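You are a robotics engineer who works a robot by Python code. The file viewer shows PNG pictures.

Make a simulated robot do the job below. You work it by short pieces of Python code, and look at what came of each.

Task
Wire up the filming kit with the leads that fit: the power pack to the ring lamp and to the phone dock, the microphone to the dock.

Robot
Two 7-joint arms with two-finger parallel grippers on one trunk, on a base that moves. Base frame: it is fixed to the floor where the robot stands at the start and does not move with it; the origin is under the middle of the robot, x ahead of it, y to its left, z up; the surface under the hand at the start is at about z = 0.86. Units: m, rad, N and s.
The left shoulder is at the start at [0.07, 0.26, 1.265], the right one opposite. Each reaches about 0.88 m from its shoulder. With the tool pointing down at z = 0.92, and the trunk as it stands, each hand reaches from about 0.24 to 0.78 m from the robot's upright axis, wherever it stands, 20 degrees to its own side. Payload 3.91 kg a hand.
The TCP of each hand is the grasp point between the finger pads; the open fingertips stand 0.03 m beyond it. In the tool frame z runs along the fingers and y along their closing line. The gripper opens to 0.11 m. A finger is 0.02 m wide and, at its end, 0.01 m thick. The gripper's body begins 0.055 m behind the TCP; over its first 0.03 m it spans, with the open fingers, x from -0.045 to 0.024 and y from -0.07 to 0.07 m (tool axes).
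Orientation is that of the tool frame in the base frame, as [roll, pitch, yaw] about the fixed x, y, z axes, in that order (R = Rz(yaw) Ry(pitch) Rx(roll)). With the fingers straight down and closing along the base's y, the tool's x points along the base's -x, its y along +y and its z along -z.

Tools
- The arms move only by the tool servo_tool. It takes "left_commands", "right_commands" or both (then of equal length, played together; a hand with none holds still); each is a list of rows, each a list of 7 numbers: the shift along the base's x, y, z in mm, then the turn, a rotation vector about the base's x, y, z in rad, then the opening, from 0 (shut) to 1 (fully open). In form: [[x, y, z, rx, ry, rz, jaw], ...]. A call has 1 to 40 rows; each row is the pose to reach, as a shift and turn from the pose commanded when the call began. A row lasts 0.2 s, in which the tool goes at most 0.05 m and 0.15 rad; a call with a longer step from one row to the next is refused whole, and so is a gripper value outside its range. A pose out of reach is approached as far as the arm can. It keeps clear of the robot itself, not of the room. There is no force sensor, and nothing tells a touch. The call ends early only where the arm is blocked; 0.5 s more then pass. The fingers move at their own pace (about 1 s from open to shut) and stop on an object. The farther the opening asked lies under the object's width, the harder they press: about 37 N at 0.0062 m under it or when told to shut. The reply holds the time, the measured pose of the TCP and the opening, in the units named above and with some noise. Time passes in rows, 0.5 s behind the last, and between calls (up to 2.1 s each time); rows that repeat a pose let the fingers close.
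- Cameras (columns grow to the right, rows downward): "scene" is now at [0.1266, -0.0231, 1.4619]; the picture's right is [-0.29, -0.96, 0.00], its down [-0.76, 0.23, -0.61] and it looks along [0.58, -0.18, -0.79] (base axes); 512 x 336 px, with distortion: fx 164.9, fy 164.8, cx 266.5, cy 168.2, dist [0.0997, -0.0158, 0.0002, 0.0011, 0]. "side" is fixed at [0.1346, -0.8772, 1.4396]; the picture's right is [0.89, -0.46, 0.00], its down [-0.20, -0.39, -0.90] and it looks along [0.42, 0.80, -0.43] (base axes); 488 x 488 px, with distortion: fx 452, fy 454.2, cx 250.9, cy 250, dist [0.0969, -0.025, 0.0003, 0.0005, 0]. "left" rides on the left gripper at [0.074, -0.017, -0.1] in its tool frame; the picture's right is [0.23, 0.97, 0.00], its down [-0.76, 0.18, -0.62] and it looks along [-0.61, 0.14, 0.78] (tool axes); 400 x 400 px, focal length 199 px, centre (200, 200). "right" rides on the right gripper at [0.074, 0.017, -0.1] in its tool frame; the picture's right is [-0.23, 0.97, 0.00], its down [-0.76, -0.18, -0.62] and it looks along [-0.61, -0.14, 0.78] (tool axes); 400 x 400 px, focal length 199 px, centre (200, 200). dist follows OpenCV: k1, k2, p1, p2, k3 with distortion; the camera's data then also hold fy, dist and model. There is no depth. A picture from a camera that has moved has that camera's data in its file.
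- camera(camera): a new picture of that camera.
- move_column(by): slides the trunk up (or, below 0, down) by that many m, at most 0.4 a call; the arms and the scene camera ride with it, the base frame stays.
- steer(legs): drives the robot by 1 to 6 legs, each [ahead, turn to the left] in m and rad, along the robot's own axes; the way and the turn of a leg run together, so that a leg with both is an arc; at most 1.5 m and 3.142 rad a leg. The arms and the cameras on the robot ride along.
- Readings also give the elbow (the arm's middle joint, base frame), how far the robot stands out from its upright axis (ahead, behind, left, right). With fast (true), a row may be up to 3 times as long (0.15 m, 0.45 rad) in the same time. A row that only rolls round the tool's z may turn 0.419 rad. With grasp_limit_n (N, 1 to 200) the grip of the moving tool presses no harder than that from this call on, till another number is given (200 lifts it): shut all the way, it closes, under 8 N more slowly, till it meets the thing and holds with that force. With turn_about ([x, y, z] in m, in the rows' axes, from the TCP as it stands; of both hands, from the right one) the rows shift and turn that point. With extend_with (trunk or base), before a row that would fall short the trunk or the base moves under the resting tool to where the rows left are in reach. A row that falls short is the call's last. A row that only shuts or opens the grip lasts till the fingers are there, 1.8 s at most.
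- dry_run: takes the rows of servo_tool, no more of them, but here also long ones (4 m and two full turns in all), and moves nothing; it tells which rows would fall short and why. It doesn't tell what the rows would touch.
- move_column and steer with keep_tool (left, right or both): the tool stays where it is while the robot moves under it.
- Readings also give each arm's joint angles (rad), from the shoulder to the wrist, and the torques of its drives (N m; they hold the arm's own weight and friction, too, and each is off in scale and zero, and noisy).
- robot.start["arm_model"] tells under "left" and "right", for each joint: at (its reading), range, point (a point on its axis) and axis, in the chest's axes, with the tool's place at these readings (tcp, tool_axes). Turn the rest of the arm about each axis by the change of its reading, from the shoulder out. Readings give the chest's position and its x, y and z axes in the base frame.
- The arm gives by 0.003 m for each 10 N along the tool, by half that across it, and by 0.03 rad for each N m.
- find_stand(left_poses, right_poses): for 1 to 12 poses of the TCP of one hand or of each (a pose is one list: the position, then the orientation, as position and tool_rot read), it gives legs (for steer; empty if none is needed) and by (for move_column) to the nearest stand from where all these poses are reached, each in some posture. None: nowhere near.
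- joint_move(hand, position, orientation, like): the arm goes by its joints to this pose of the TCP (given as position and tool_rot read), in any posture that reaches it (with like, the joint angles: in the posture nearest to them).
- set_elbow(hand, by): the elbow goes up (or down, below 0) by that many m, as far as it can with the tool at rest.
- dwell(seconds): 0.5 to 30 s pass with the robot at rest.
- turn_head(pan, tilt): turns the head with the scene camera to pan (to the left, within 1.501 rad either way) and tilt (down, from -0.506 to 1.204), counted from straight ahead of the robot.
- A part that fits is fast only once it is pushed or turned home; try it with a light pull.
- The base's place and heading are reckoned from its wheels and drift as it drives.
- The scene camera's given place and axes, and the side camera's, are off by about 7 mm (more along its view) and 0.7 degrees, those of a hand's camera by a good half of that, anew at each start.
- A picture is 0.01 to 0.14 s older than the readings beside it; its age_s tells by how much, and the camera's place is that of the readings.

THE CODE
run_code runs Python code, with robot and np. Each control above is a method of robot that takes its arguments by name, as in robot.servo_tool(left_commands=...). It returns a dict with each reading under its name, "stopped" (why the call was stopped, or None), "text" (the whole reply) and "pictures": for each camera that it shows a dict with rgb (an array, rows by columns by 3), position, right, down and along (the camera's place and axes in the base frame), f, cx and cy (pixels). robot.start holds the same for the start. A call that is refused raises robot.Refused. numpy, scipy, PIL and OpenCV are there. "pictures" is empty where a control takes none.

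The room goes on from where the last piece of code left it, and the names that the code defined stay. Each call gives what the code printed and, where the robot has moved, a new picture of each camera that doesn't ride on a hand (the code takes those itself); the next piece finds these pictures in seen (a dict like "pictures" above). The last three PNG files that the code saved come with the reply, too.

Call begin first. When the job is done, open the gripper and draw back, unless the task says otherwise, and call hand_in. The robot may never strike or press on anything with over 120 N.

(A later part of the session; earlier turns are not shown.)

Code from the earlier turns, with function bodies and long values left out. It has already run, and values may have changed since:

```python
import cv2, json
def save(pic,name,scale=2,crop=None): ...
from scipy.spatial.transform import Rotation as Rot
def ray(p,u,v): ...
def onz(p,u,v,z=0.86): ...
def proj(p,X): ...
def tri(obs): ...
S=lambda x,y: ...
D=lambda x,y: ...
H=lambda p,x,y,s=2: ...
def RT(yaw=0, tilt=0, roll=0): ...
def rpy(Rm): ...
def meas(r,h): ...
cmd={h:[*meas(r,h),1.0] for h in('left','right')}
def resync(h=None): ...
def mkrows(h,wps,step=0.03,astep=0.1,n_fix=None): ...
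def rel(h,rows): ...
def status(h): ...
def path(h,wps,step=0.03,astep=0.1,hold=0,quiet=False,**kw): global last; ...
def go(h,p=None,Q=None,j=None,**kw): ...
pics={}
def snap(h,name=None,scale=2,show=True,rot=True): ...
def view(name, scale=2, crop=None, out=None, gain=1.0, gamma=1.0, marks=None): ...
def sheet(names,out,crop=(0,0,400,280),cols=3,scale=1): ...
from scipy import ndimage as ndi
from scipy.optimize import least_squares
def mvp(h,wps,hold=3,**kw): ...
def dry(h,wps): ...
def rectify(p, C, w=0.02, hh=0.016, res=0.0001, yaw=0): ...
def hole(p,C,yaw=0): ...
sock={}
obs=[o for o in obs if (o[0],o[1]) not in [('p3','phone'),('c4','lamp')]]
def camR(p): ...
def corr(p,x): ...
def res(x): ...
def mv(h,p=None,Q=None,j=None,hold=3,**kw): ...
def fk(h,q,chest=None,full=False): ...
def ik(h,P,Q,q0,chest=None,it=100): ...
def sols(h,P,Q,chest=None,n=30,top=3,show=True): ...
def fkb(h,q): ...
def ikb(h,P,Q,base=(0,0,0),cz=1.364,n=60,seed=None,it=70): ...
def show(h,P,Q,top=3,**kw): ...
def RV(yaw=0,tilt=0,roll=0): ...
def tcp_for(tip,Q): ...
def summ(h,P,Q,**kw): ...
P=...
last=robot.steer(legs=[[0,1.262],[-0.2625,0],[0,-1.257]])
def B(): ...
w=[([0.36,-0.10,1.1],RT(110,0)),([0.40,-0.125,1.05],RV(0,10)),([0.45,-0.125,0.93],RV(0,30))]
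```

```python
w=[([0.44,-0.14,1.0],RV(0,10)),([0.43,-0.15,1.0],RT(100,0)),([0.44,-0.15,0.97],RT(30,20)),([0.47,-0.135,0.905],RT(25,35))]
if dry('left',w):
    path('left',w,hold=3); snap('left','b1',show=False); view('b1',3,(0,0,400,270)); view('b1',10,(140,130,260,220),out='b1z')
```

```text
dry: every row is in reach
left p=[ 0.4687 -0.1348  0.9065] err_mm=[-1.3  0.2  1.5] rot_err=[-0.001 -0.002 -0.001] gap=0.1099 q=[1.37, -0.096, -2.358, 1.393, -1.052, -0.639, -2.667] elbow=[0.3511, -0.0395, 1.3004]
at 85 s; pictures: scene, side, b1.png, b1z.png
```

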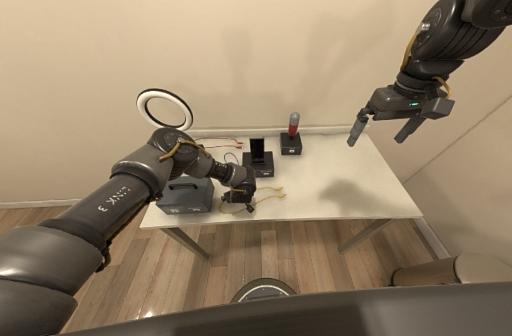

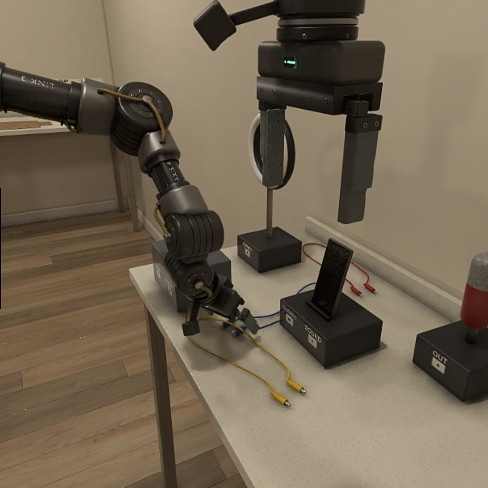

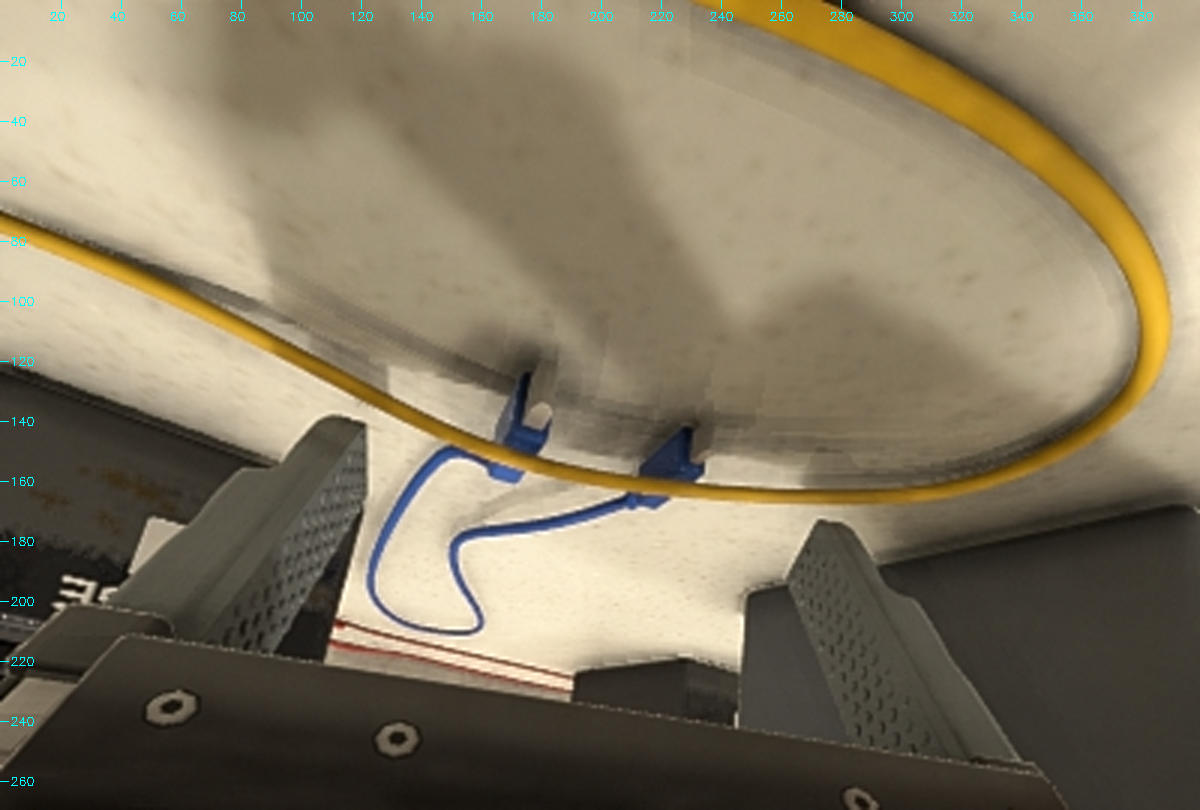

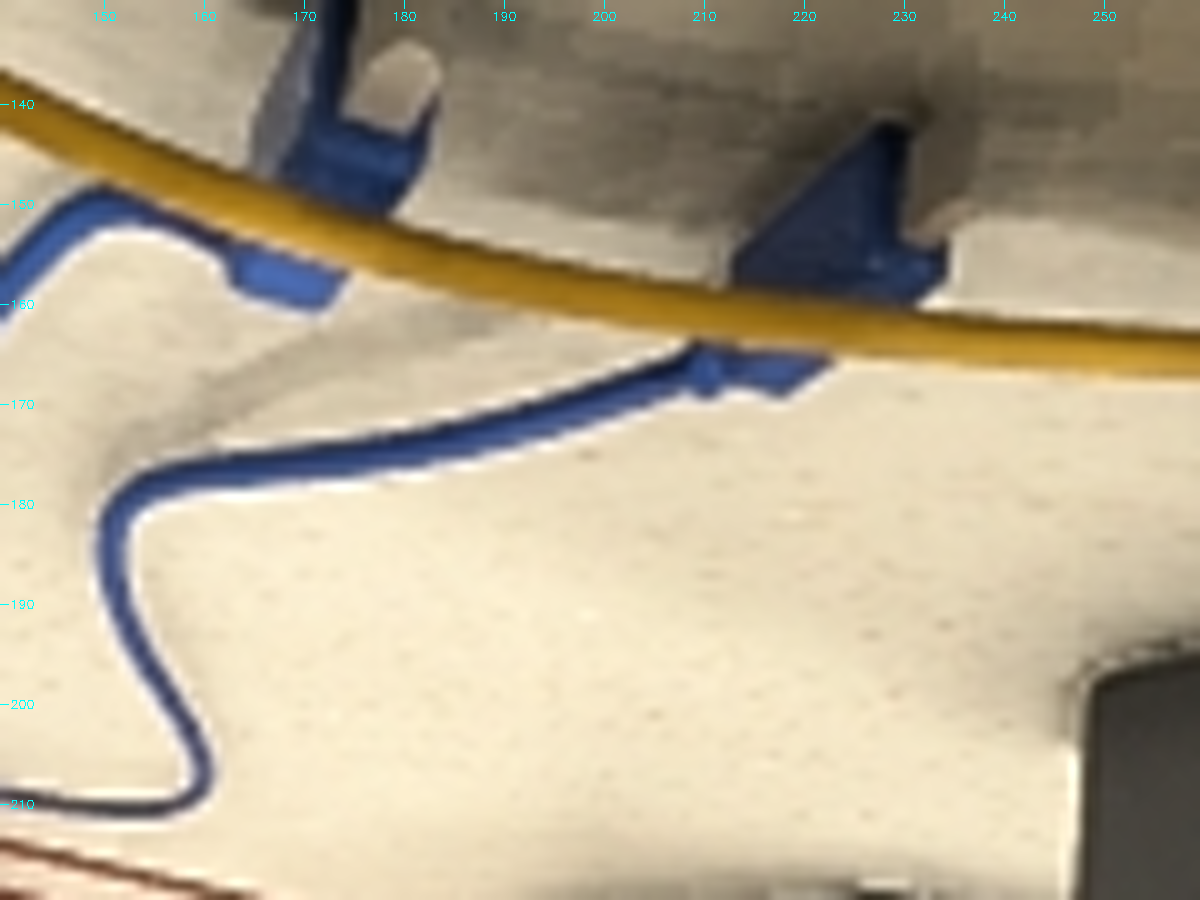

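```python
w=[([0.45,-0.16,0.98],RT(30,20)),([0.45,-0.25,0.98],RV(-105,10)),([0.48,-0.33,0.93],RV(-105,35))]
if dry('left',w):
    path('left',w,hold=3); snap('left','y0',show=False); view('y0',3,(0,0,400,270)); view('y0',10,(130,120,250,210),out='y0z')
```

```text
dry: every row is in reach
left p=[ 0.4813 -0.3297  0.9296] err_mm=[ 1.3  0.3 -0.4] rot_err=[-0.001  0.001 -0.003] gap=0.1099 q=[1.201, -0.155, -1.868, 0.641, -0.798, 0.478, -2.517] elbow=[0.3264, -0.07, 1.2568]
at 89 s; pictures: scene, side, y0.png, y0z.png
```

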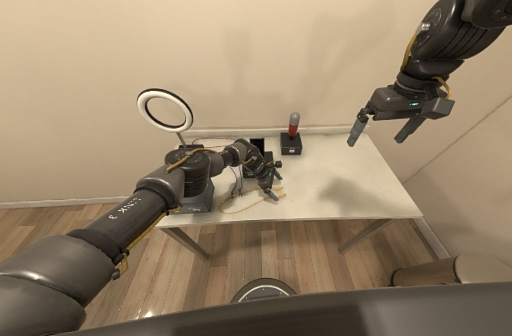

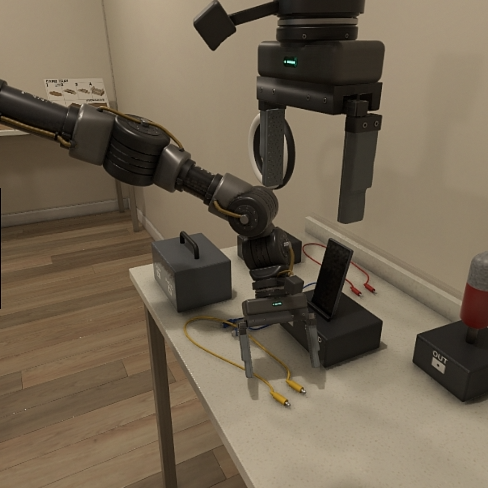

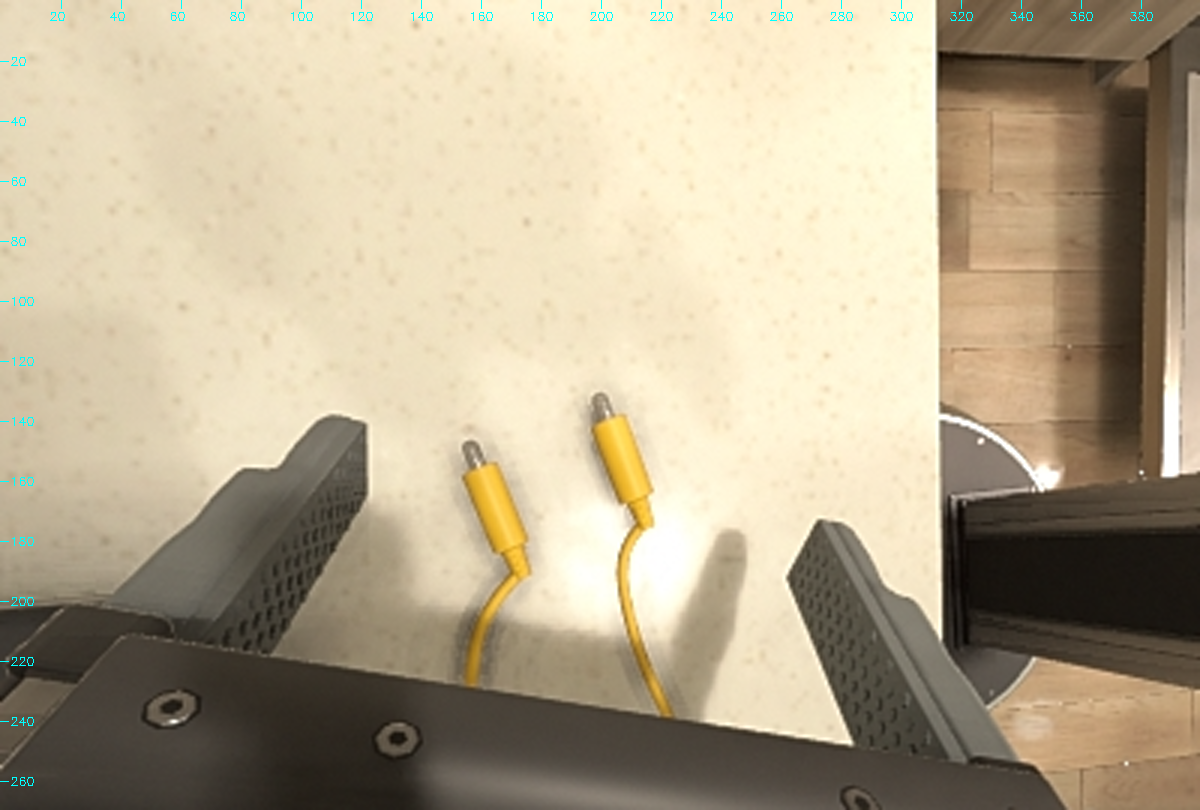

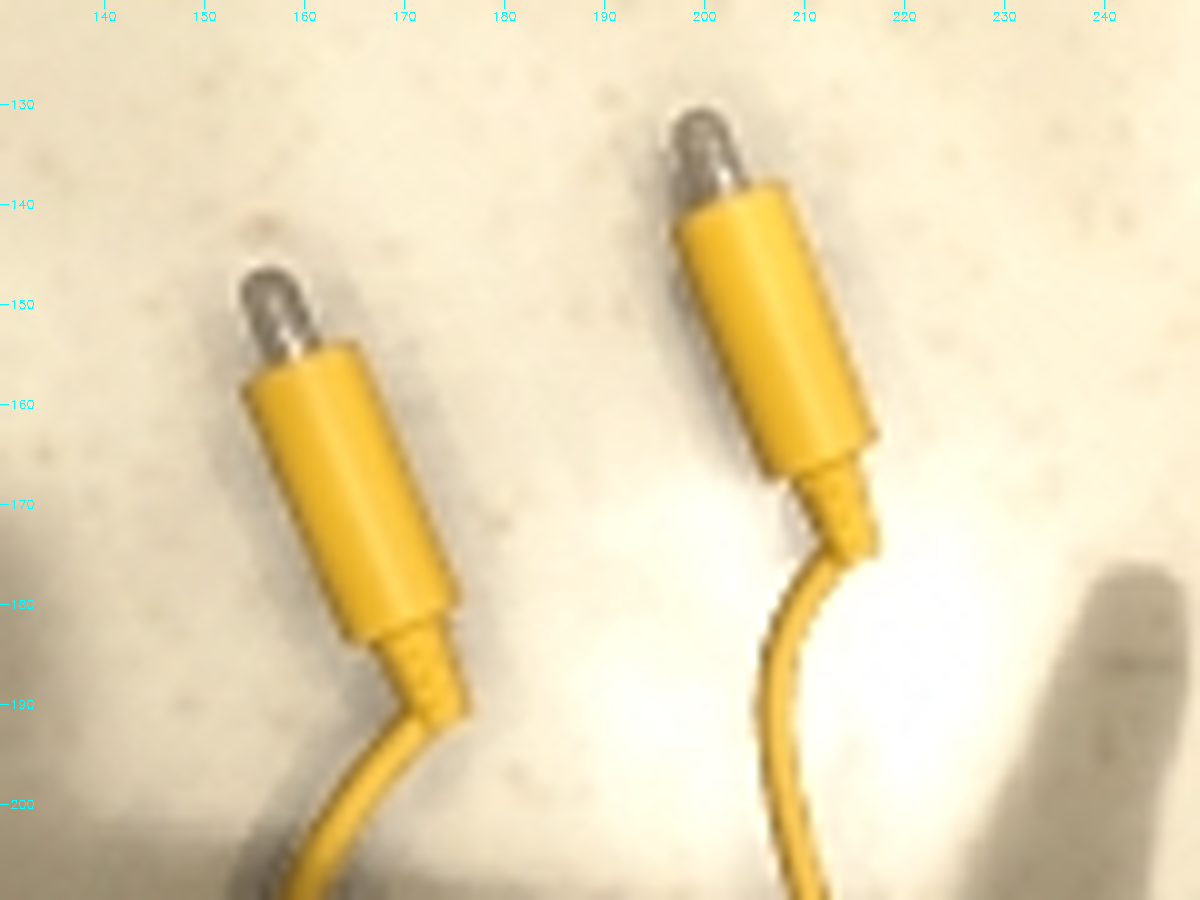

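```python
last=robot.move_column(by=-0.06); resync()
```

```text
at 91 s; pictures: scene, side
```

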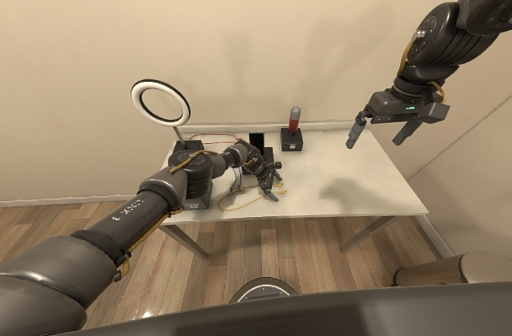

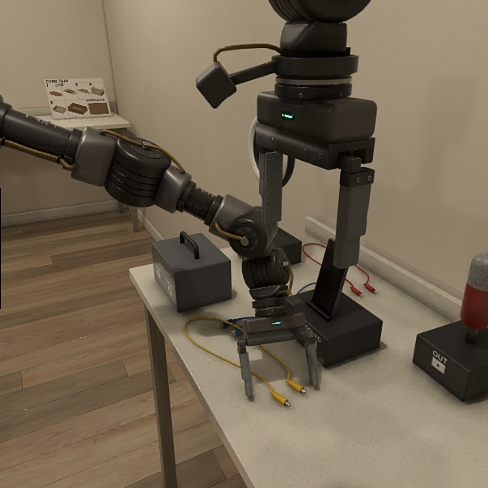

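```python
print(last['text']); snap('left','oops',show=False); view('oops',3,(0,0,400,270))
p,Q=meas(last,'left'); print('tip low corner',p+0.03*Q[:,2]-0.01*Q[:,0])
go('left',p+[0,0,0.05],hold=3); print(last['left_joint torques'],last['chest position'])
```

```text
time_s: 90.5
left_position: [0.4803, -0.3295, 0.8893]
left_tool_rot: [3.141, -0.612, -1.835]
left_finger_gap: 0.1098
left_joint angles: [1.189, -0.171, -1.88, 0.602, -0.791, 0.494, -2.529]
left_joint torques: [23.11, -3.09, 4.81, 0.58, 0.67, 0.08, -0.02]
left_elbow: [0.3224, -0.0744, 1.2176]
right_position: [0.363, -0.5497, 1.2929]
right_tool_rot: [-3.137, -0.003, -3.117]
right_finger_gap: 0.1102
right_joint angles: [-0.602, 2.452, 0.846, 2.145, -1.171, 0.576, 2.876]
right_joint torques: [15.42, 7.45, 5.0, -4.82, -0.25, 0.05, 0.23]
right_elbow: [0.1964, -0.7278, 1.6062]
trunk travel left (down, up): [-0.874, 0.066]
robot x, y, heading: [-0.0771, -0.2547, 0.031]
stands out: [0.646, 0.284, 0.325, 0.564]
chest position: [-0.0785, -0.2548, 1.3643]
chest axes: [[0.9995, 0.031, 0.0], [-0.031, 0.9995, 0.0005], [0.0, -0.0005, 1.0]]
head pan, tilt: [-0.101, 0.899]
stopped: the arm was blocked; the commanded pose is now the measured one
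tip low corner [ 0.4779 -0.3382  0.859 ]
left p=[ 0.4818 -0.3289  0.9392] err_mm=[ 1.5  0.6 -0.1] rot_err=[ 0.001 -0.    -0.001] gap=0.1099 q=[1.267, -0.08, -1.782, 0.827, -0.857, 0.389, -2.459] elbow=[0.3426, -0.0411, 1.2479]
[24.31, -2.74, 5.89, 1.15, 0.57, 0.44, -0.09] [-0.0767, -0.2545, 1.3645]
at 92 s; pictures: scene, side, oops.png
```

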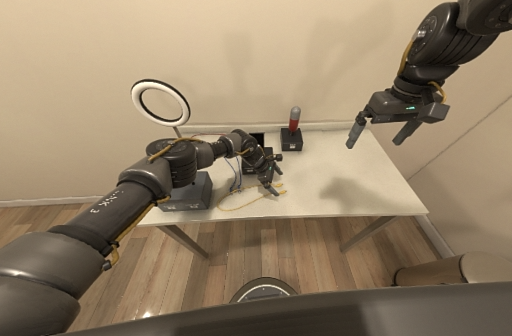

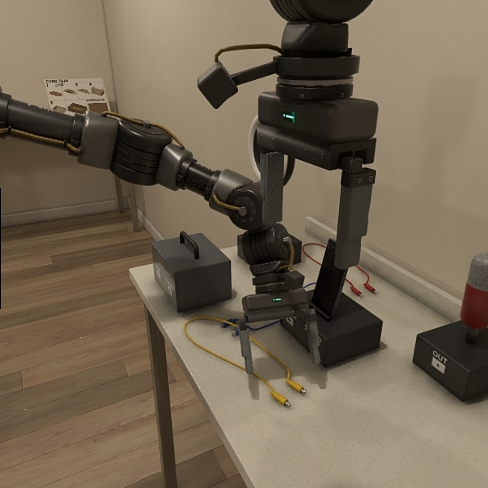

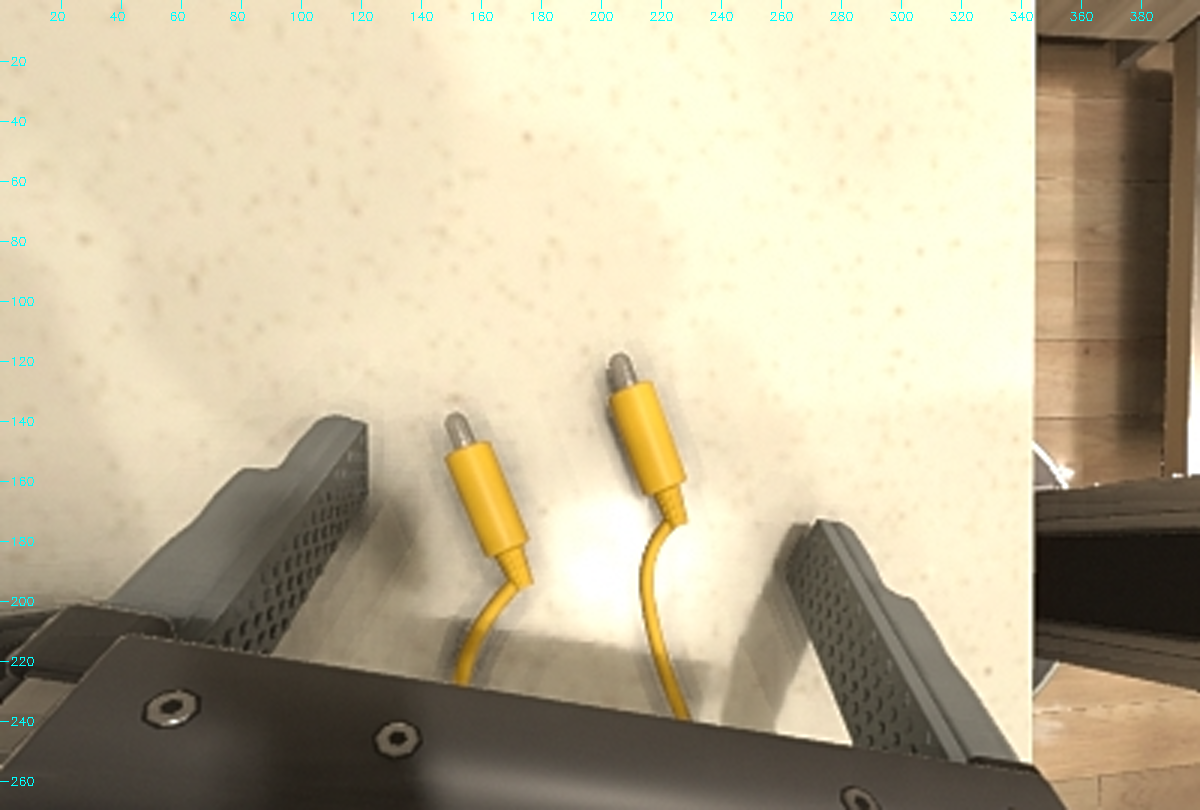

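```python
TZ=0.859
boxes={'table':([0.35,-0.95,0.82],[0.93,0.28,TZ]),'pack':([0.393,-0.014,TZ],[0.537,0.178,0.96]),'handle':([0.452,0.02,0.96],[0.478,0.145,0.995]),
'dock':([0.578,-0.325,TZ],[0.70,-0.16,0.922]),'phone':([0.605,-0.28,0.92],[0.68,-0.20,1.05]),
'lampb':([0.65,0.08,TZ],[0.765,0.19,0.922]),'stem':([0.70,0.122,0.92],[0.72,0.144,1.06]),'ring':([0.69,0.02,1.05],[0.735,0.245,1.27]),
'micb':([0.742,-0.50,TZ],[0.845,-0.395,0.922]),'mic':([0.767,-0.47,0.92],[0.817,-0.42,1.10]),'rail':([0.895,-0.95,TZ],[0.93,0.28,0.89]),'wall':([0.94,-2,0],[1.2,2,3])}
def grid(x,y,z,s=0.008):
    f=lambda a:np.linspace(a[0],a[1],max(2,int(np.ceil((a[1]-a[0])/s))+1))
    G=np.stack(np.meshgrid(f(x),f(y),f(z)),-1).reshape(-1,3)
    on=np.zeros(len(G),bool)
    for i,a in enumerate((x,y,z)): on|=np.isclose(G[:,i],a[0])|np.isclose(G[:,i],a[1])
    return G[on]
def gparts(h,j):
    g=0.055*j; s=-1 if h=='left' else 1
    return {'fing':np.r_[grid((-.01,.01),(g,g+.01),(0,.03)),grid((-.01,.01),(-g-.01,-g),(0,.03)),grid((-.011,.011),(g,g+.018),(-.055,0)),grid((-.011,.011),(-g-.018,-g),(-.055,0))],
     'body':grid((-.045,.024),(-.07,.07),(-.085,-.055),0.012),'back':np.r_[grid((-.048,.035),(-.065,.065),(-.125,-.085),0.015),grid((-.048,.048),(-.048,.048),(-.24,-.125),0.02)],
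     'cam':grid((.06,.108),(s*.017-.024,s*.017+.024),(-.135,-.088),0.012)}
def bdist(P,b):
    lo,hi=np.array(b[0]),np.array(b[1]); d=np.maximum(lo-P,P-hi)
    return np.linalg.norm(np.maximum(d,0),axis=1)+np.minimum(d.max(1),0)
def clear(h,p,Q,j,other=True):
    out=[]
    for n,G in gparts(h,j).items():
        W=G@Q.T+p
        for bn,b in boxes.items(): out.append((bdist(W,b).min(),n,bn))
    if other:
        from scipy.spatial import cKDTree
        o='left' if h=='right' else 'right'; po,Qo,jo=cmd[o]
        if np.linalg.norm(po-p)<0.6:
            T=cKDTree(np.vstack(list(gparts(o,jo).values()))@Qo.T+po)
            for n,G in gparts(h,j).items(): out.append((T.query(G@Q.T+p)[0].min()-0.005,n,'otherhand'))
    return sorted(out)
def chk(h,wps,lim=0.012):
    worst={}
    for p,Q,j in mkrows(h,wps,0.02,0.1):
        for d,n,bn in clear(h,p,Q,j)[:4]:
            if d<worst.get((n,bn),9): worst[(n,bn)]=d
    w=sorted((round(d*1000,1),k) for k,d in worst.items())[:3]; print('clear mm:',[(float(a),'/'.join(b)) for a,b in w])
    return w[0][0]>=lim*1000
def safe(h,wps,lim=0.012,hold=3,**kw):
    a,b=meas(last,h)
    if np.linalg.norm(a-cmd[h][0])>0.006 or np.linalg.norm(Rot.from_matrix(b@cmd[h][1].T).as_rotvec())>0.02: print('resync'); resync(h)
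    if not chk(h,wps,lim): raise RuntimeError('too near')
    if not dry(h,wps): raise RuntimeError('out of reach')
    return path(h,wps,hold=hold,**kw)
views=[([0.46,-0.30,0.93],RV(-105,35)),([0.46,-0.30,0.99],RV(-80,25)),([0.45,-0.32,0.93],RV(-50,35)),([0.43,-0.33,0.93],RV(-10,35)),([0.45,-0.32,0.92],RV(-10,15)),([0.46,-0.29,0.92],RV(-90,10)),([0.47,-0.31,0.94],RV(-90,50))]
for i,v in enumerate(views):
    try: safe('left',[v]); snap('left',f'k{i}',show=False)
    except RuntimeError as e:
        print(i,e)
        if 'stopped' in str(e): break
sheet([n for n in pics if n[0]=='k'],'sh')
```

```text
clear mm: [(35.6, 'fing/dock'), (39.0, 'body/dock'), (40.7, 'fing/table')]
dry: every row is in reach
left p=[ 0.4619 -0.2966  0.9301] err_mm=[1.9 3.4 0.1] rot_err=[-0.002  0.    -0.003] gap=0.1099 q=[1.241, 0.049, -1.747, 1.031, -0.848, 0.29, -2.436] elbow=[0.3418, 0.0066, 1.2369]
clear mm: [(46.6, 'fing/dock'), (52.0, 'fing/table'), (55.5, 'body/dock')]
dry: every row is in reach
left p=[ 0.4623 -0.2996  0.9907] err_mm=[2.3 0.4 0.7] rot_err=[-0.003 -0.003 -0.005] gap=0.1099 q=[1.309, 0.096, -1.613, 1.36, -1.011, -0.147, -1.834] elbow=[0.3499, 0.0255, 1.2637]
clear mm: [(40.7, 'fing/table'), (56.7, 'fing/dock'), (75.0, 'fing/phone')]
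dry: every row is in reach
left p=[ 0.4505 -0.3193  0.9312] err_mm=[0.5 0.7 1.2] rot_err=[-0.004  0.004  0.002] gap=0.1099 q=[1.073, 0.129, -1.595, 1.475, -0.723, -0.62, -1.534] elbow=[0.3179, 0.038, 1.1845]
clear mm: [(40.7, 'fing/table'), (67.3, 'fing/dock'), (90.2, 'body/table')]
dry: every row is in reach
left p=[ 0.4299 -0.3307  0.9307] err_mm=[-0.1 -0.7  0.7] rot_err=[-0.001  0.001 -0.004] gap=0.1099 q=[0.867, -0.066, -1.344, 1.414, -1.075, -1.258, -0.892] elbow=[0.2798, -0.0344, 1.1307]
clear mm: [(29.4, 'fing/table'), (69.0, 'cam/phone'), (93.6, 'body/table')]
dry: every row is in reach
left p=[ 0.4491 -0.32    0.9222] err_mm=[-0.9  0.   2.2] rot_err=[-0.004 -0.006 -0.002] gap=0.1099 q=[0.915, -0.192, -1.065, 1.021, -1.382, -1.056, -0.953] elbow=[0.287, -0.0832, 1.1512]
clear mm: [(28.5, 'fing/table'), (45.0, 'fing/dock'), (65.4, 'body/dock')]
dry: every row is in reach
left p=[ 0.461  -0.2904  0.9221] err_mm=[ 1.  -0.4  2.1] rot_err=[-0.006 -0.002 -0.004] gap=0.1099 q=[1.138, -0.11, -1.4, 0.897, -1.302, -0.353, -2.295] elbow=[0.3302, -0.0536, 1.2146]
clear mm: [(32.3, 'fing/table'), (36.3, 'fing/dock'), (42.4, 'body/dock')]
dry: every row is in reach
left p=[ 0.4709 -0.3095  0.9416] err_mm=[0.9 0.5 1.6] rot_err=[-0.    -0.001 -0.001] gap=0.1099 q=[0.929, 0.147, -1.175, 1.093, -0.929, 0.028, -2.583] elbow=[0.2936, 0.0416, 1.1492]
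at 106 s; pictures: scene, side, sh.png
```

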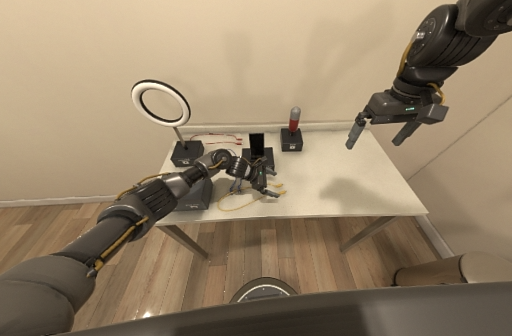

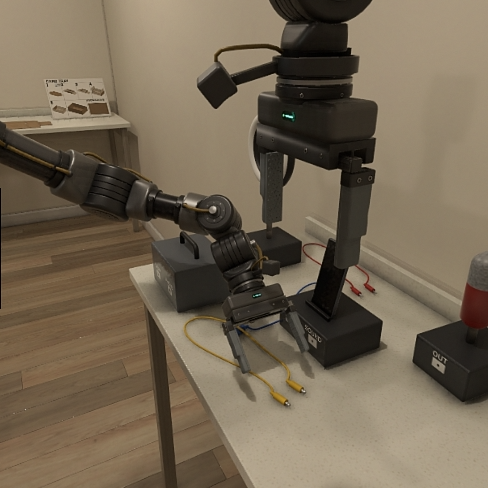

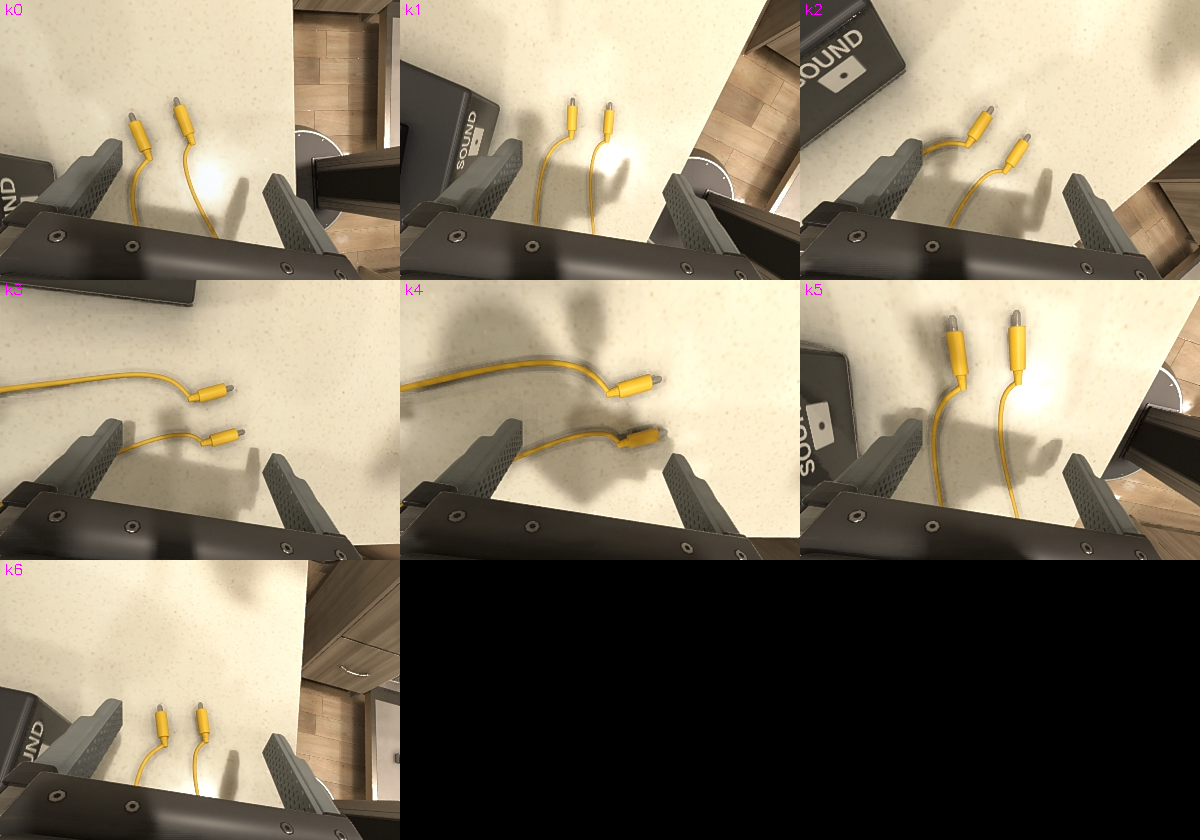

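```python
def top(p,C,w=0.06,res=0.00025,z=None,hw=None):
    # map view: picture up = +x, picture right = -y
    a=np.arange(-w,w+1e-9,res); b=np.arange(-(hw or w),(hw or w)+1e-9,res); A,Bb=np.meshgrid(a,b)
    X=np.stack([C[0]-Bb,C[1]-A,np.full_like(A,C[2] if z is None else z)],-1)
    uv=proj(p,X.reshape(-1,3)).reshape(*A.shape,2).astype(np.float32)
    return cv2.remap(p['rgb'],uv[...,0],uv[...,1],cv2.INTER_CUBIC),X
def cmask(im,col):
    f=im.astype(float)+1; r,g,b=f[...,0],f[...,1],f[...,2]
    if col=='y': return (b/r<0.55)&(g/r>0.55)
    if col=='r': return (g/r<0.6)
    if col=='b': return (r/b<0.8)
def bodies(p,C,col,rad=0.0045,w=0.06):
    im,X=top(p,C,w); m=cmask(im,col).astype(np.uint8)
    k=int(rad/0.00025); o=cv2.morphologyEx(m,cv2.MORPH_OPEN,cv2.getStructuringElement(cv2.MORPH_ELLIPSE,(2*k+1,2*k+1)))
    lab,n=ndi.label(o); out=[]
    for i in range(1,n+1):
        P=X[lab==i]; c=P.mean(0); ev,V=np.linalg.eigh(np.cov(P[:,:2].T))
        out.append(dict(c=c,ang=np.degrees(np.arctan2(V[1,1],V[0,1]))%180,size=np.sqrt(12*ev)*1000,uv=proj(p,c)[0]))
    return sorted(out,key=lambda o:-o['c'][0])
obs2=[]
for n in ['y0','oops']+[f'k{i}' for i in range(7)]:
    bs=bodies(pics[n],[0.485,-0.35,0.865],'y'); print(n,[(b['c'][:2],round(b['ang'],1),b['size'].round(1)) for b in bs])
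    if len(bs)==2: obs2+=[(n,'yB',bs[0]['uv']),(n,'yA',bs[1]['uv'])]
allobs=[o for o in obs if o[0]!='c0']+obs2; keys=['phone','lamp','yA','yB']
def res(x):
    P=dict(zip(keys,x[6:].reshape(-1,3)))
    return np.concatenate([proj(corr(pics[n],x[:6]),P[s])[0]-uv for n,s,uv in allobs]+[x[:3]/0.004*0.7,x[3:6]/0.007*0.7])
f=least_squares(res,np.r_[np.zeros(6),sock['phone'],sock['lamp'],0.465,-0.35,0.865,0.505,-0.34,0.865],x_scale=0.001); print(f.x[:6],f.x[6:].reshape(-1,3))
print('sd',np.sqrt(np.diag(np.linalg.inv(f.jac.T@f.jac)))[:6]*0.7)
for o,r_ in zip(allobs,f.fun[:-6].reshape(-1,2)): print(o[0],o[1],r_.round(2))
```

```text
y0 [(array([ 0.5022, -0.3509]), np.float64(107.1), array([11.2, 27.5])), (array([ 0.4619, -0.3641]), np.float64(107.3), array([11.5, 26.8]))]
oops [(array([ 0.5021, -0.3524]), np.float64(106.9), array([11.3, 27.9])), (array([ 0.4616, -0.3651]), np.float64(107.2), array([12. , 27.6]))]
k0 [(array([ 0.503 , -0.3505]), np.float64(107.7), array([11.4, 29.3])), (array([ 0.4624, -0.363 ]), np.float64(106.4), array([11.6, 29.5]))]
k1 [(array([ 0.5034, -0.3501]), np.float64(107.5), array([11.3, 28.4])), (array([ 0.4627, -0.3627]), np.float64(106.7), array([11.2, 28. ]))]
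k2 [(array([ 0.5037, -0.3497]), np.float64(107.9), array([11.3, 29.6])), (array([ 0.4632, -0.362 ]), np.float64(107.0), array([11.3, 29.2]))]
k3 [(array([ 0.5038, -0.3487]), np.float64(108.1), array([11.9, 30.5])), (array([ 0.463 , -0.3613]), np.float64(107.2), array([11.5, 29.6]))]
k4 [(array([ 0.5039, -0.3483]), np.float64(107.3), array([11.4, 29.2])), (array([ 0.4631, -0.3588]), np.float64(105.1), array([12.9, 31.6]))]
k5 [(array([ 0.5029, -0.3499]), np.float64(107.5), array([11.6, 27.8])), (array([ 0.4623, -0.3626]), np.float64(106.9), array([11.2, 26.7]))]
k6 [(array([ 0.5028, -0.352 ]), np.float64(107.3), array([11.5, 30.7])), (array([ 0.4619, -0.3644]), np.float64(105.7), array([12. , 30.9]))]
[ 0.0002  0.0029 -0.0032  0.0001  0.0025  0.0068] [[ 0.3953  0.0372  0.9013]
 [ 0.3951  0.1274  0.9023]
 [ 0.4607 -0.3623  0.8641]
 [ 0.5022 -0.3496  0.8657]]
sd [0.0007 0.0007 0.001  0.0039 0.0035 0.0039]
p0 phone [-0.07  0.8 ]
p0 lamp [0.19 0.41]
p1 phone [-0.91 -0.3 ]
p1 lamp [-0.53 -0.05]
p2 phone [0.45 0.4 ]
p3 lamp [-0.61 -0.23]
c2 phone [-0.12 -0.34]
c2 lamp [ 0.54 -0.32]
c3 lamp [0.1  0.44]
c4 phone [ 0.43 -0.49]
c5 phone [0.22 0.33]
c5 lamp [0.87 0.01]
y0 yB [-0.33 -0.88]
y0 yA [ 0.01 -0.27]
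oops yB [-0.06  0.88]
oops yA [-0.28  1.25]
k0 yB [ 0.64 -0.73]
k0 yA [ 0.82 -0.51]
k1 yB [-0.13 -0.34]
k1 yA [-0.   -0.22]
k2 yB [ 0.05 -0.5 ]
k2 yA [ 0.27 -0.16]
k3 yB [-0.53 -0.09]
k3 yA [-0.76  0.22]
k4 yB [-0.61  0.48]
k4 yA [ 1.37 -0.01]
k5 yB [ 0.02 -0.18]
k5 yA [-0.21  0.03]
k6 yB [-0.31  0.15]
k6 yA [-0.27  0.26]
at 106 s; pictures: none, as the robot has not moved
```

```python
XC={'left':f.x[:6].copy(),'right':np.zeros(6)}
def cp(n):
    p=pics[n] if isinstance(n,str) else n
    return corr(p,XC[p['cam']]) if p['cam'] in XC else p
safe('left',[([0.45,-0.25,1.08],RV(-60,20)),([0.50,-0.05,1.12],RV(0,20)),([0.56,0.10,1.08],RV(0,30))]); snap('left','m0',show=False)
view('m0',3,(0,0,400,270))
```

```text
clear mm: [(45.6, 'fing/dock'), (60.2, 'body/dock'), (65.2, 'fing/phone')]
dry: every row is in reach
left p=[0.5581 0.0996 1.0813] err_mm=[-1.9 -0.4  1.3] rot_err=[-0.002  0.001  0.001] gap=0.1099 q=[1.665, 0.777, -1.915, 1.644, -0.922, -0.332, -0.792] elbow=[0.2671, 0.2606, 1.3816]
at 111 s; pictures: scene, side, m0.png
```

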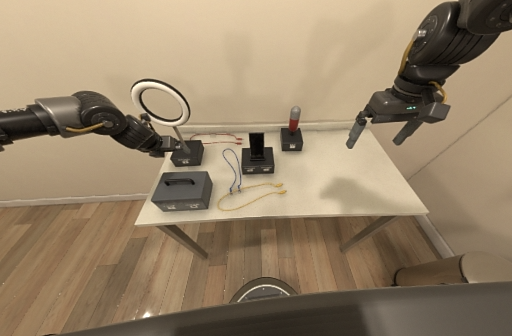

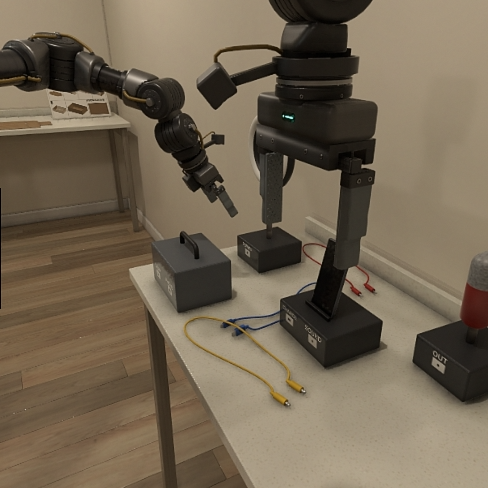

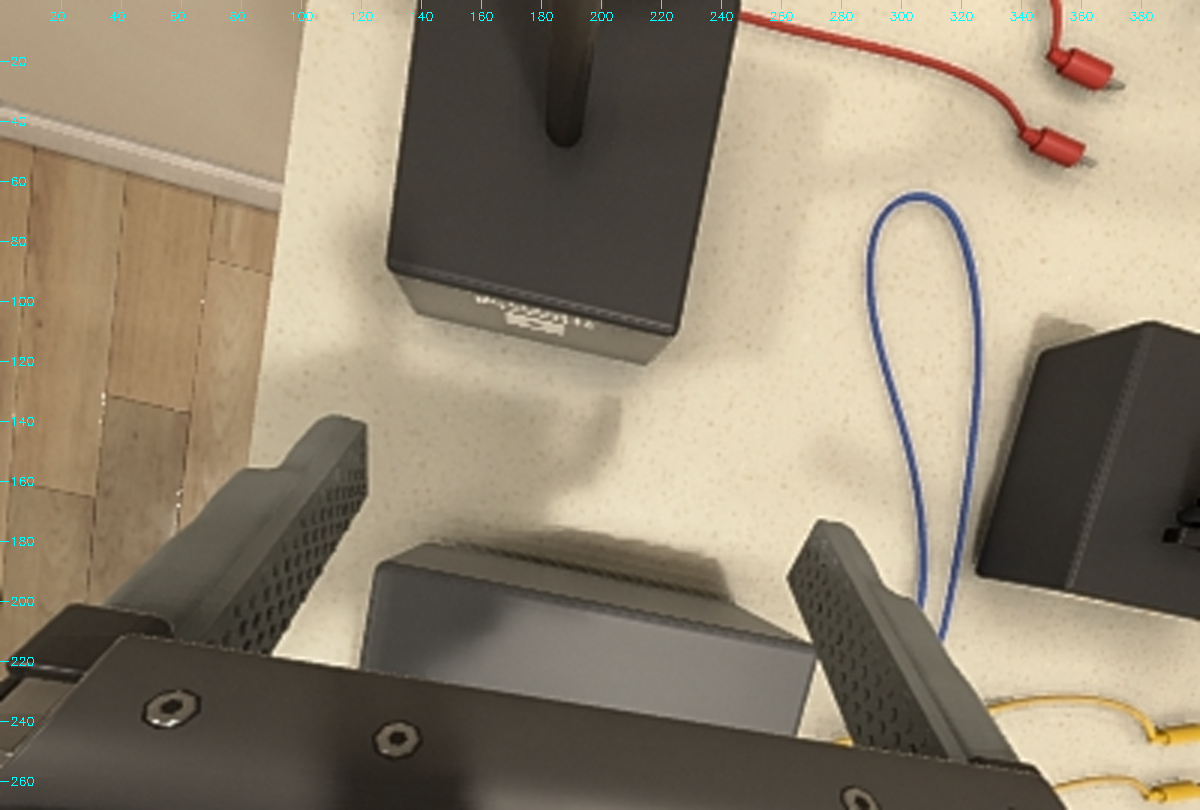

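```python
m=cp('m0'); H3=lambda n,x,y:(cp(n),(x+.5)/3-.5,(y+.5)/3-.5)
print('lamp bottom corners',onz(*H3('m0',417,314),TZ),onz(*H3('m0',646,366),TZ))
for z in (0.915,0.92,0.925): print('lamp top',z,onz(*H3('m0',387,268),z),onz(*H3('m0',679,335),z))
print('pack bottom back',onz(*H3('m0',430,544),TZ),onz(*H3('m0',725,601),TZ))
for z in (0.955,0.96,0.965): print('pack top',z,onz(*H3('m0',377,565),z),onz(*H3('m0',815,647),z))
print('dock bottom',onz(*H3('m0',977,574),TZ),onz(*H3('m0',1040,353),TZ))
print('table edge',onz(*H3('m0',300,0),TZ),onz(*H3('m0',253,440),TZ))
print('red',onz(*H3('m0',1085,70),TZ+.005),onz(*H3('m0',1057,147),TZ+.005))
safe('left',[([0.55,0.11,1.08],RV(0,0)),([0.54,0.11,1.08],RT(-90,0)),([0.57,0.125,1.06],RT(0,0)),([0.60,0.125,0.98],RT(0,3))]); snap('left','m1',show=False)
view('m1',3,(0,0,400,270))
```

```text
lamp bottom corners [0.6568 0.1923 0.859 ] [0.658  0.0652 0.859 ]
lamp top 0.915 [0.6589 0.1955 0.915 ] [0.661  0.0608 0.915 ]
lamp top 0.92 [0.6573 0.1942 0.92  ] [0.6594 0.0617 0.92  ]
lamp top 0.925 [0.6558 0.1928 0.925 ] [0.6578 0.0626 0.925 ]
pack bottom back [0.5365 0.1674 0.859 ] [ 0.5345 -0.0108  0.859 ]
pack top 0.955 [0.533 0.173 0.955] [ 0.5306 -0.0227  0.955 ]
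pack top 0.96 [0.5338 0.1718 0.96  ] [ 0.5314 -0.02    0.96  ]
pack top 0.965 [0.5345 0.1707 0.965 ] [ 0.5321 -0.0172  0.965 ]
dock bottom [ 0.5806 -0.1712  0.859 ] [ 0.7185 -0.1717  0.859 ]
table edge [0.7871 0.2675 0.859 ] [0.5744 0.2666 0.859 ]
red [ 0.8664 -0.1465  0.864 ] [ 0.8251 -0.1424  0.864 ]
clear mm: [(32.0, 'cam/ring'), (46.5, 'back/ring'), (47.2, 'fing/pack')]
dry: every row is in reach
left p=[0.5985 0.1257 0.9825] err_mm=[-1.5  0.7  2.5] rot_err=[-0.003  0.001 -0.003] gap=0.1099 q=[1.461, 0.26, -2.133, 0.463, -1.124, 0.452, 1.887] elbow=[0.351, 0.0916, 1.3085]
at 121 s; pictures: scene, side, m1.png
```

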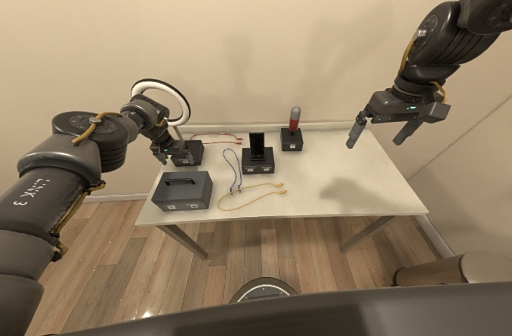

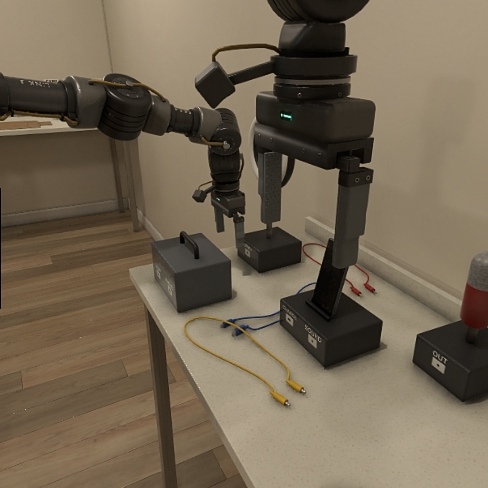

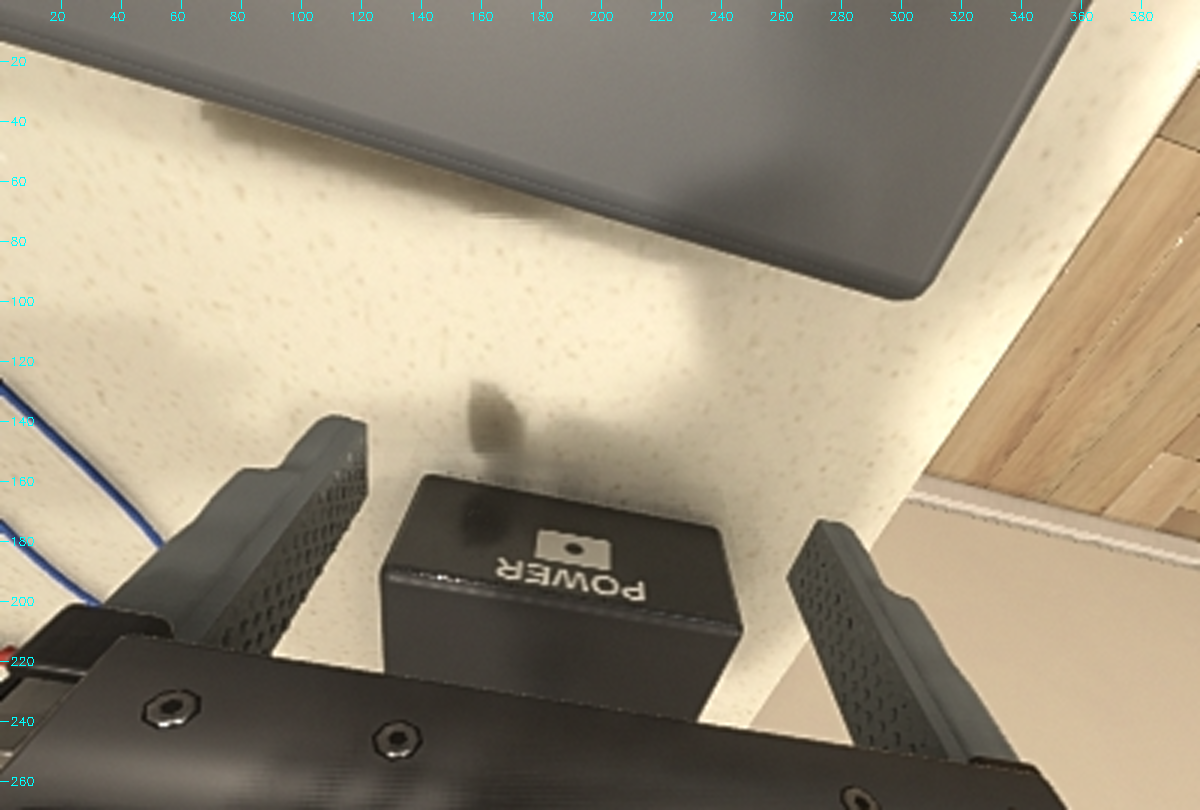

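```python
boxes['pack']=([0.393,-0.019,TZ],[0.537,0.173,0.965]); boxes['lampb']=([0.656,0.062,TZ],[0.79,0.194,0.924]); boxes['dock']=([0.578,-0.335,TZ],[0.72,-0.168,0.924])
boxes['handle']=([0.452,0.02,0.96],[0.478,0.135,1.0])
safe('left',[([0.61,0.125,0.94],RT(0,8))]); snap('left','m2',show=False)
safe('left',[([0.60,0.075,0.94],RT(15,6))]); snap('left','m3',show=False)
sheet(['m2','m3'],'sh',cols=2,scale=1.5)
def onx(p,u,v,x):
    o,d=ray(p,u,v); return o+d*(x-o[0])/d[0]
C=onx(*H3('m1',573,548),0.658); ob=[]
for n in ['m1','m2','m3']:
    hh=hole(cp(n),C); print(n,hh)
    if hh: ob.append((cp(n),*hh['uv']))
print(tri(ob))
```

```text
clear mm: [(17.6, 'cam/handle'), (31.9, 'fing/lampb'), (45.5, 'back/ring')]
dry: every row is in reach
left p=[0.6107 0.1243 0.9431] err_mm=[ 0.7 -0.7  3.1] rot_err=[ 0.001  0.001 -0.002] gap=0.1099 q=[1.381, 0.272, -2.063, 0.45, -1.002, 0.347, 1.901] elbow=[0.3434, 0.0958, 1.2793]
clear mm: [(16.9, 'cam/handle'), (30.8, 'fing/pack'), (31.7, 'body/pack')]
dry: every row is in reach
left p=[0.6011 0.0749 0.9395] err_mm=[ 1.1 -0.1 -0.5] rot_err=[-0.002  0.003 -0.002] gap=0.1099 q=[1.365, 0.22, -1.904, 0.482, -1.121, 0.178, 2.157] elbow=[0.3498, 0.071, 1.2768]
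m1 {'uv': array([190.9009, 182.456 ]), 'uvp': array([190.8223, 182.7061]), 'X': array([0.658 , 0.1277, 0.8927]), 'Xp': array([0.658 , 0.1277, 0.8932]), 'hs': array([6.2, 6.1]), 'ps': array([29.4, 19.6]), 'd': np.float64(7.075576223812914)}
m2 {'uv': array([194.055 , 193.7015]), 'uvp': array([193.9448, 193.969 ]), 'X': array([0.658 , 0.1283, 0.8954]), 'Xp': array([0.658 , 0.1282, 0.8958]), 'hs': array([6.3, 6.1]), 'ps': array([29.4, 19.3]), 'd': np.float64(7.111474862282835)}
m3 {'uv': array([222.1656, 217.8591]), 'uvp': array([222.0971, 218.0431]), 'X': array([0.658 , 0.1311, 0.8957]), 'Xp': array([0.658 , 0.131 , 0.8961]), 'hs': array([6.2, 6.1]), 'ps': array([29.9, 19.5]), 'd': np.float64(7.075576223812914)}
(array([0.6517, 0.127 , 0.9019]), [array([0.1, 0.3]), array([-0.3, -0.1]), array([ 0.2, -0.2])])
at 123 s; pictures: scene, side, sh.png
```

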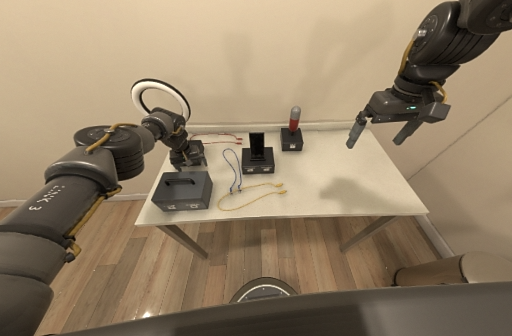

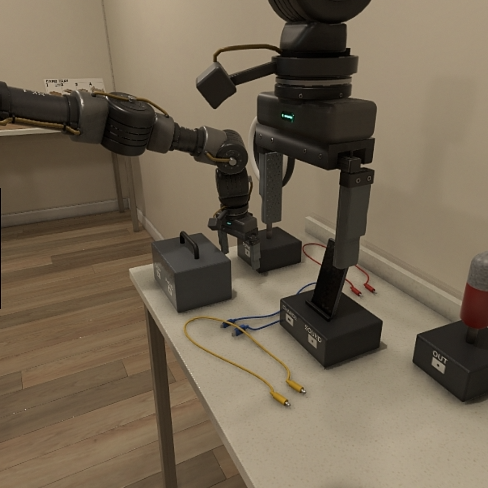

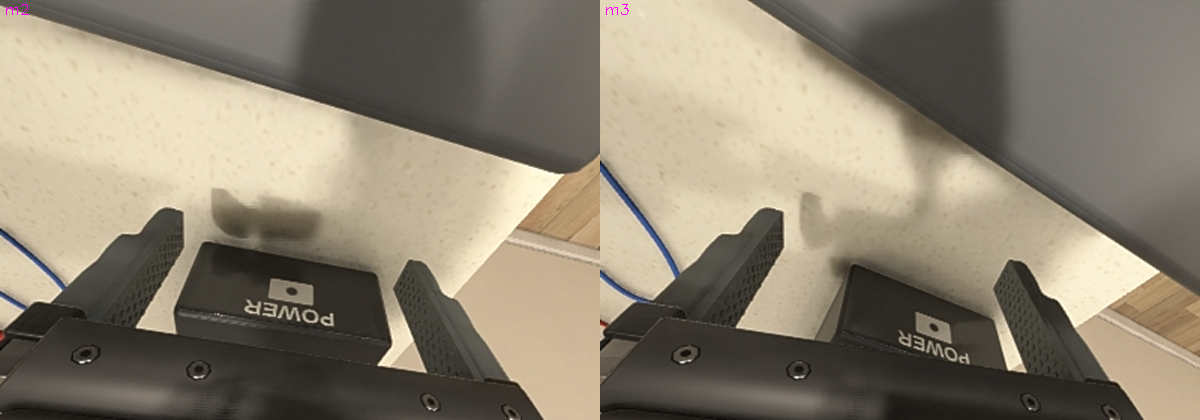

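```python
sock['power']=np.array([0.652,0.127,0.902]); boxes['lampb']=([0.652,0.062,TZ],[0.79,0.194,0.926])
def hv(yaw): return np.array([np.cos(np.radians(yaw)),np.sin(np.radians(yaw)),0])
def grasp_tcp(c,yaw,t,blen,margin=0.003,zc=0.0012,rev=True):
    tr=np.radians(t); tip=np.array(c)+hv(yaw)*(blen/2-margin-0.01*np.cos(tr)); tip[2]=TZ+zc+0.01*abs(np.sin(tr))
    Q=RV(yaw,t) if rev else RT(yaw,t); return tcp_for(tip,Q),Q
safe('left',[([0.58,0.08,1.0],RT(10,3)),([0.54,0.06,1.08],RT(0,0)),([0.52,0.03,1.1],RT(-90,0)),([0.50,-0.05,1.1],RV(0,10))],hold=0)
gA,QA=grasp_tcp([0.4607,-0.3623,0.865],-73,35,0.028)
safe('left',[([0.45,-0.25,1.04],RV(-60,25)),(gA+[0,0,0.03],QA,0.33)],hold=4); snap('left','g0',show=False)
def to_tool(n,X):
    p=pics[n]; P,Q=tool_of(p); return Q.T@(np.array(X)-P)
MNT={}
def mount(h):
    ps=[p for p in pics.values() if p.get('cam')==h]
    t=np.mean([p['tQ'].T@(p['position']-p['tp']) for p in ps],0); Rm=Rot.from_matrix([p['tQ'].T@camR(p) for p in ps]).mean().as_matrix(); MNT[h]=(t,Rm); print(h,len(ps),t,Rm.T)
mount('left')
def tool_of(p):
    t,Rm=MNT[p['cam']]; Q=camR(p)@Rm.T; return p['position']-Q@t,Q
print(bodies(cp('g0'),[0.46,-0.36,0.865],'y',w=0.03)); print(tool_of(pics['g0'])[0],gA)
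P,Q=tool_of(pics['g0']); g=last['left_finger_gap']/2
fm=proj(cp('g0'),np.array([[sx*.01,sy*g,.03] for sx in(-1,1) for sy in(-1,1)])@Q.T+P)
view('g0',7,(110,90,270,220),marks=fm)
```

```text
clear mm: [(23.9, 'fing/pack'), (32.9, 'cam/handle'), (41.1, 'back/ring')]
dry: left hand would fall short: row 25, 26 (row 25: joint 5, 7 at its end (1 is at the shoulder); short by 0.005 m and 2.897 rad; another posture of the arm reaches the last pose; with extend_with the robot looks for a place from which the rows are in reach)
Traceback (most recent call last):
  File "code34", line 7, in <module>
    safe('left',[([0.58,0.08,1.0],RT(10,3)),([0.54,0.06,1.08],RT(0,0)),([0.52,0.03,1.1],RT(-90,0)),([0.50,-0.05,1.1],RV(0,10))],hold=0)
    ~~~~^^^^^^^^^^^^^^^^^^^^^^^^^^^^^^^^^^^^^^^^^^^^^^^^^^^^^^^^^^^^^^^^^^^^^^^^^^^^^^^^^^^^^^^^^^^^^^^^^^^^^^^^^^^^^^^^^^^^^^^^^^^^^^^
  File "code29", line 44, in safe
    if not dry(h,wps): raise RuntimeError('out of reach')
                       ^^^^^^^^^^^^^^^^^^^^^^^^^^^^^^^^^^
RuntimeError: out of reach
at 123 s; pictures: scene, side
```

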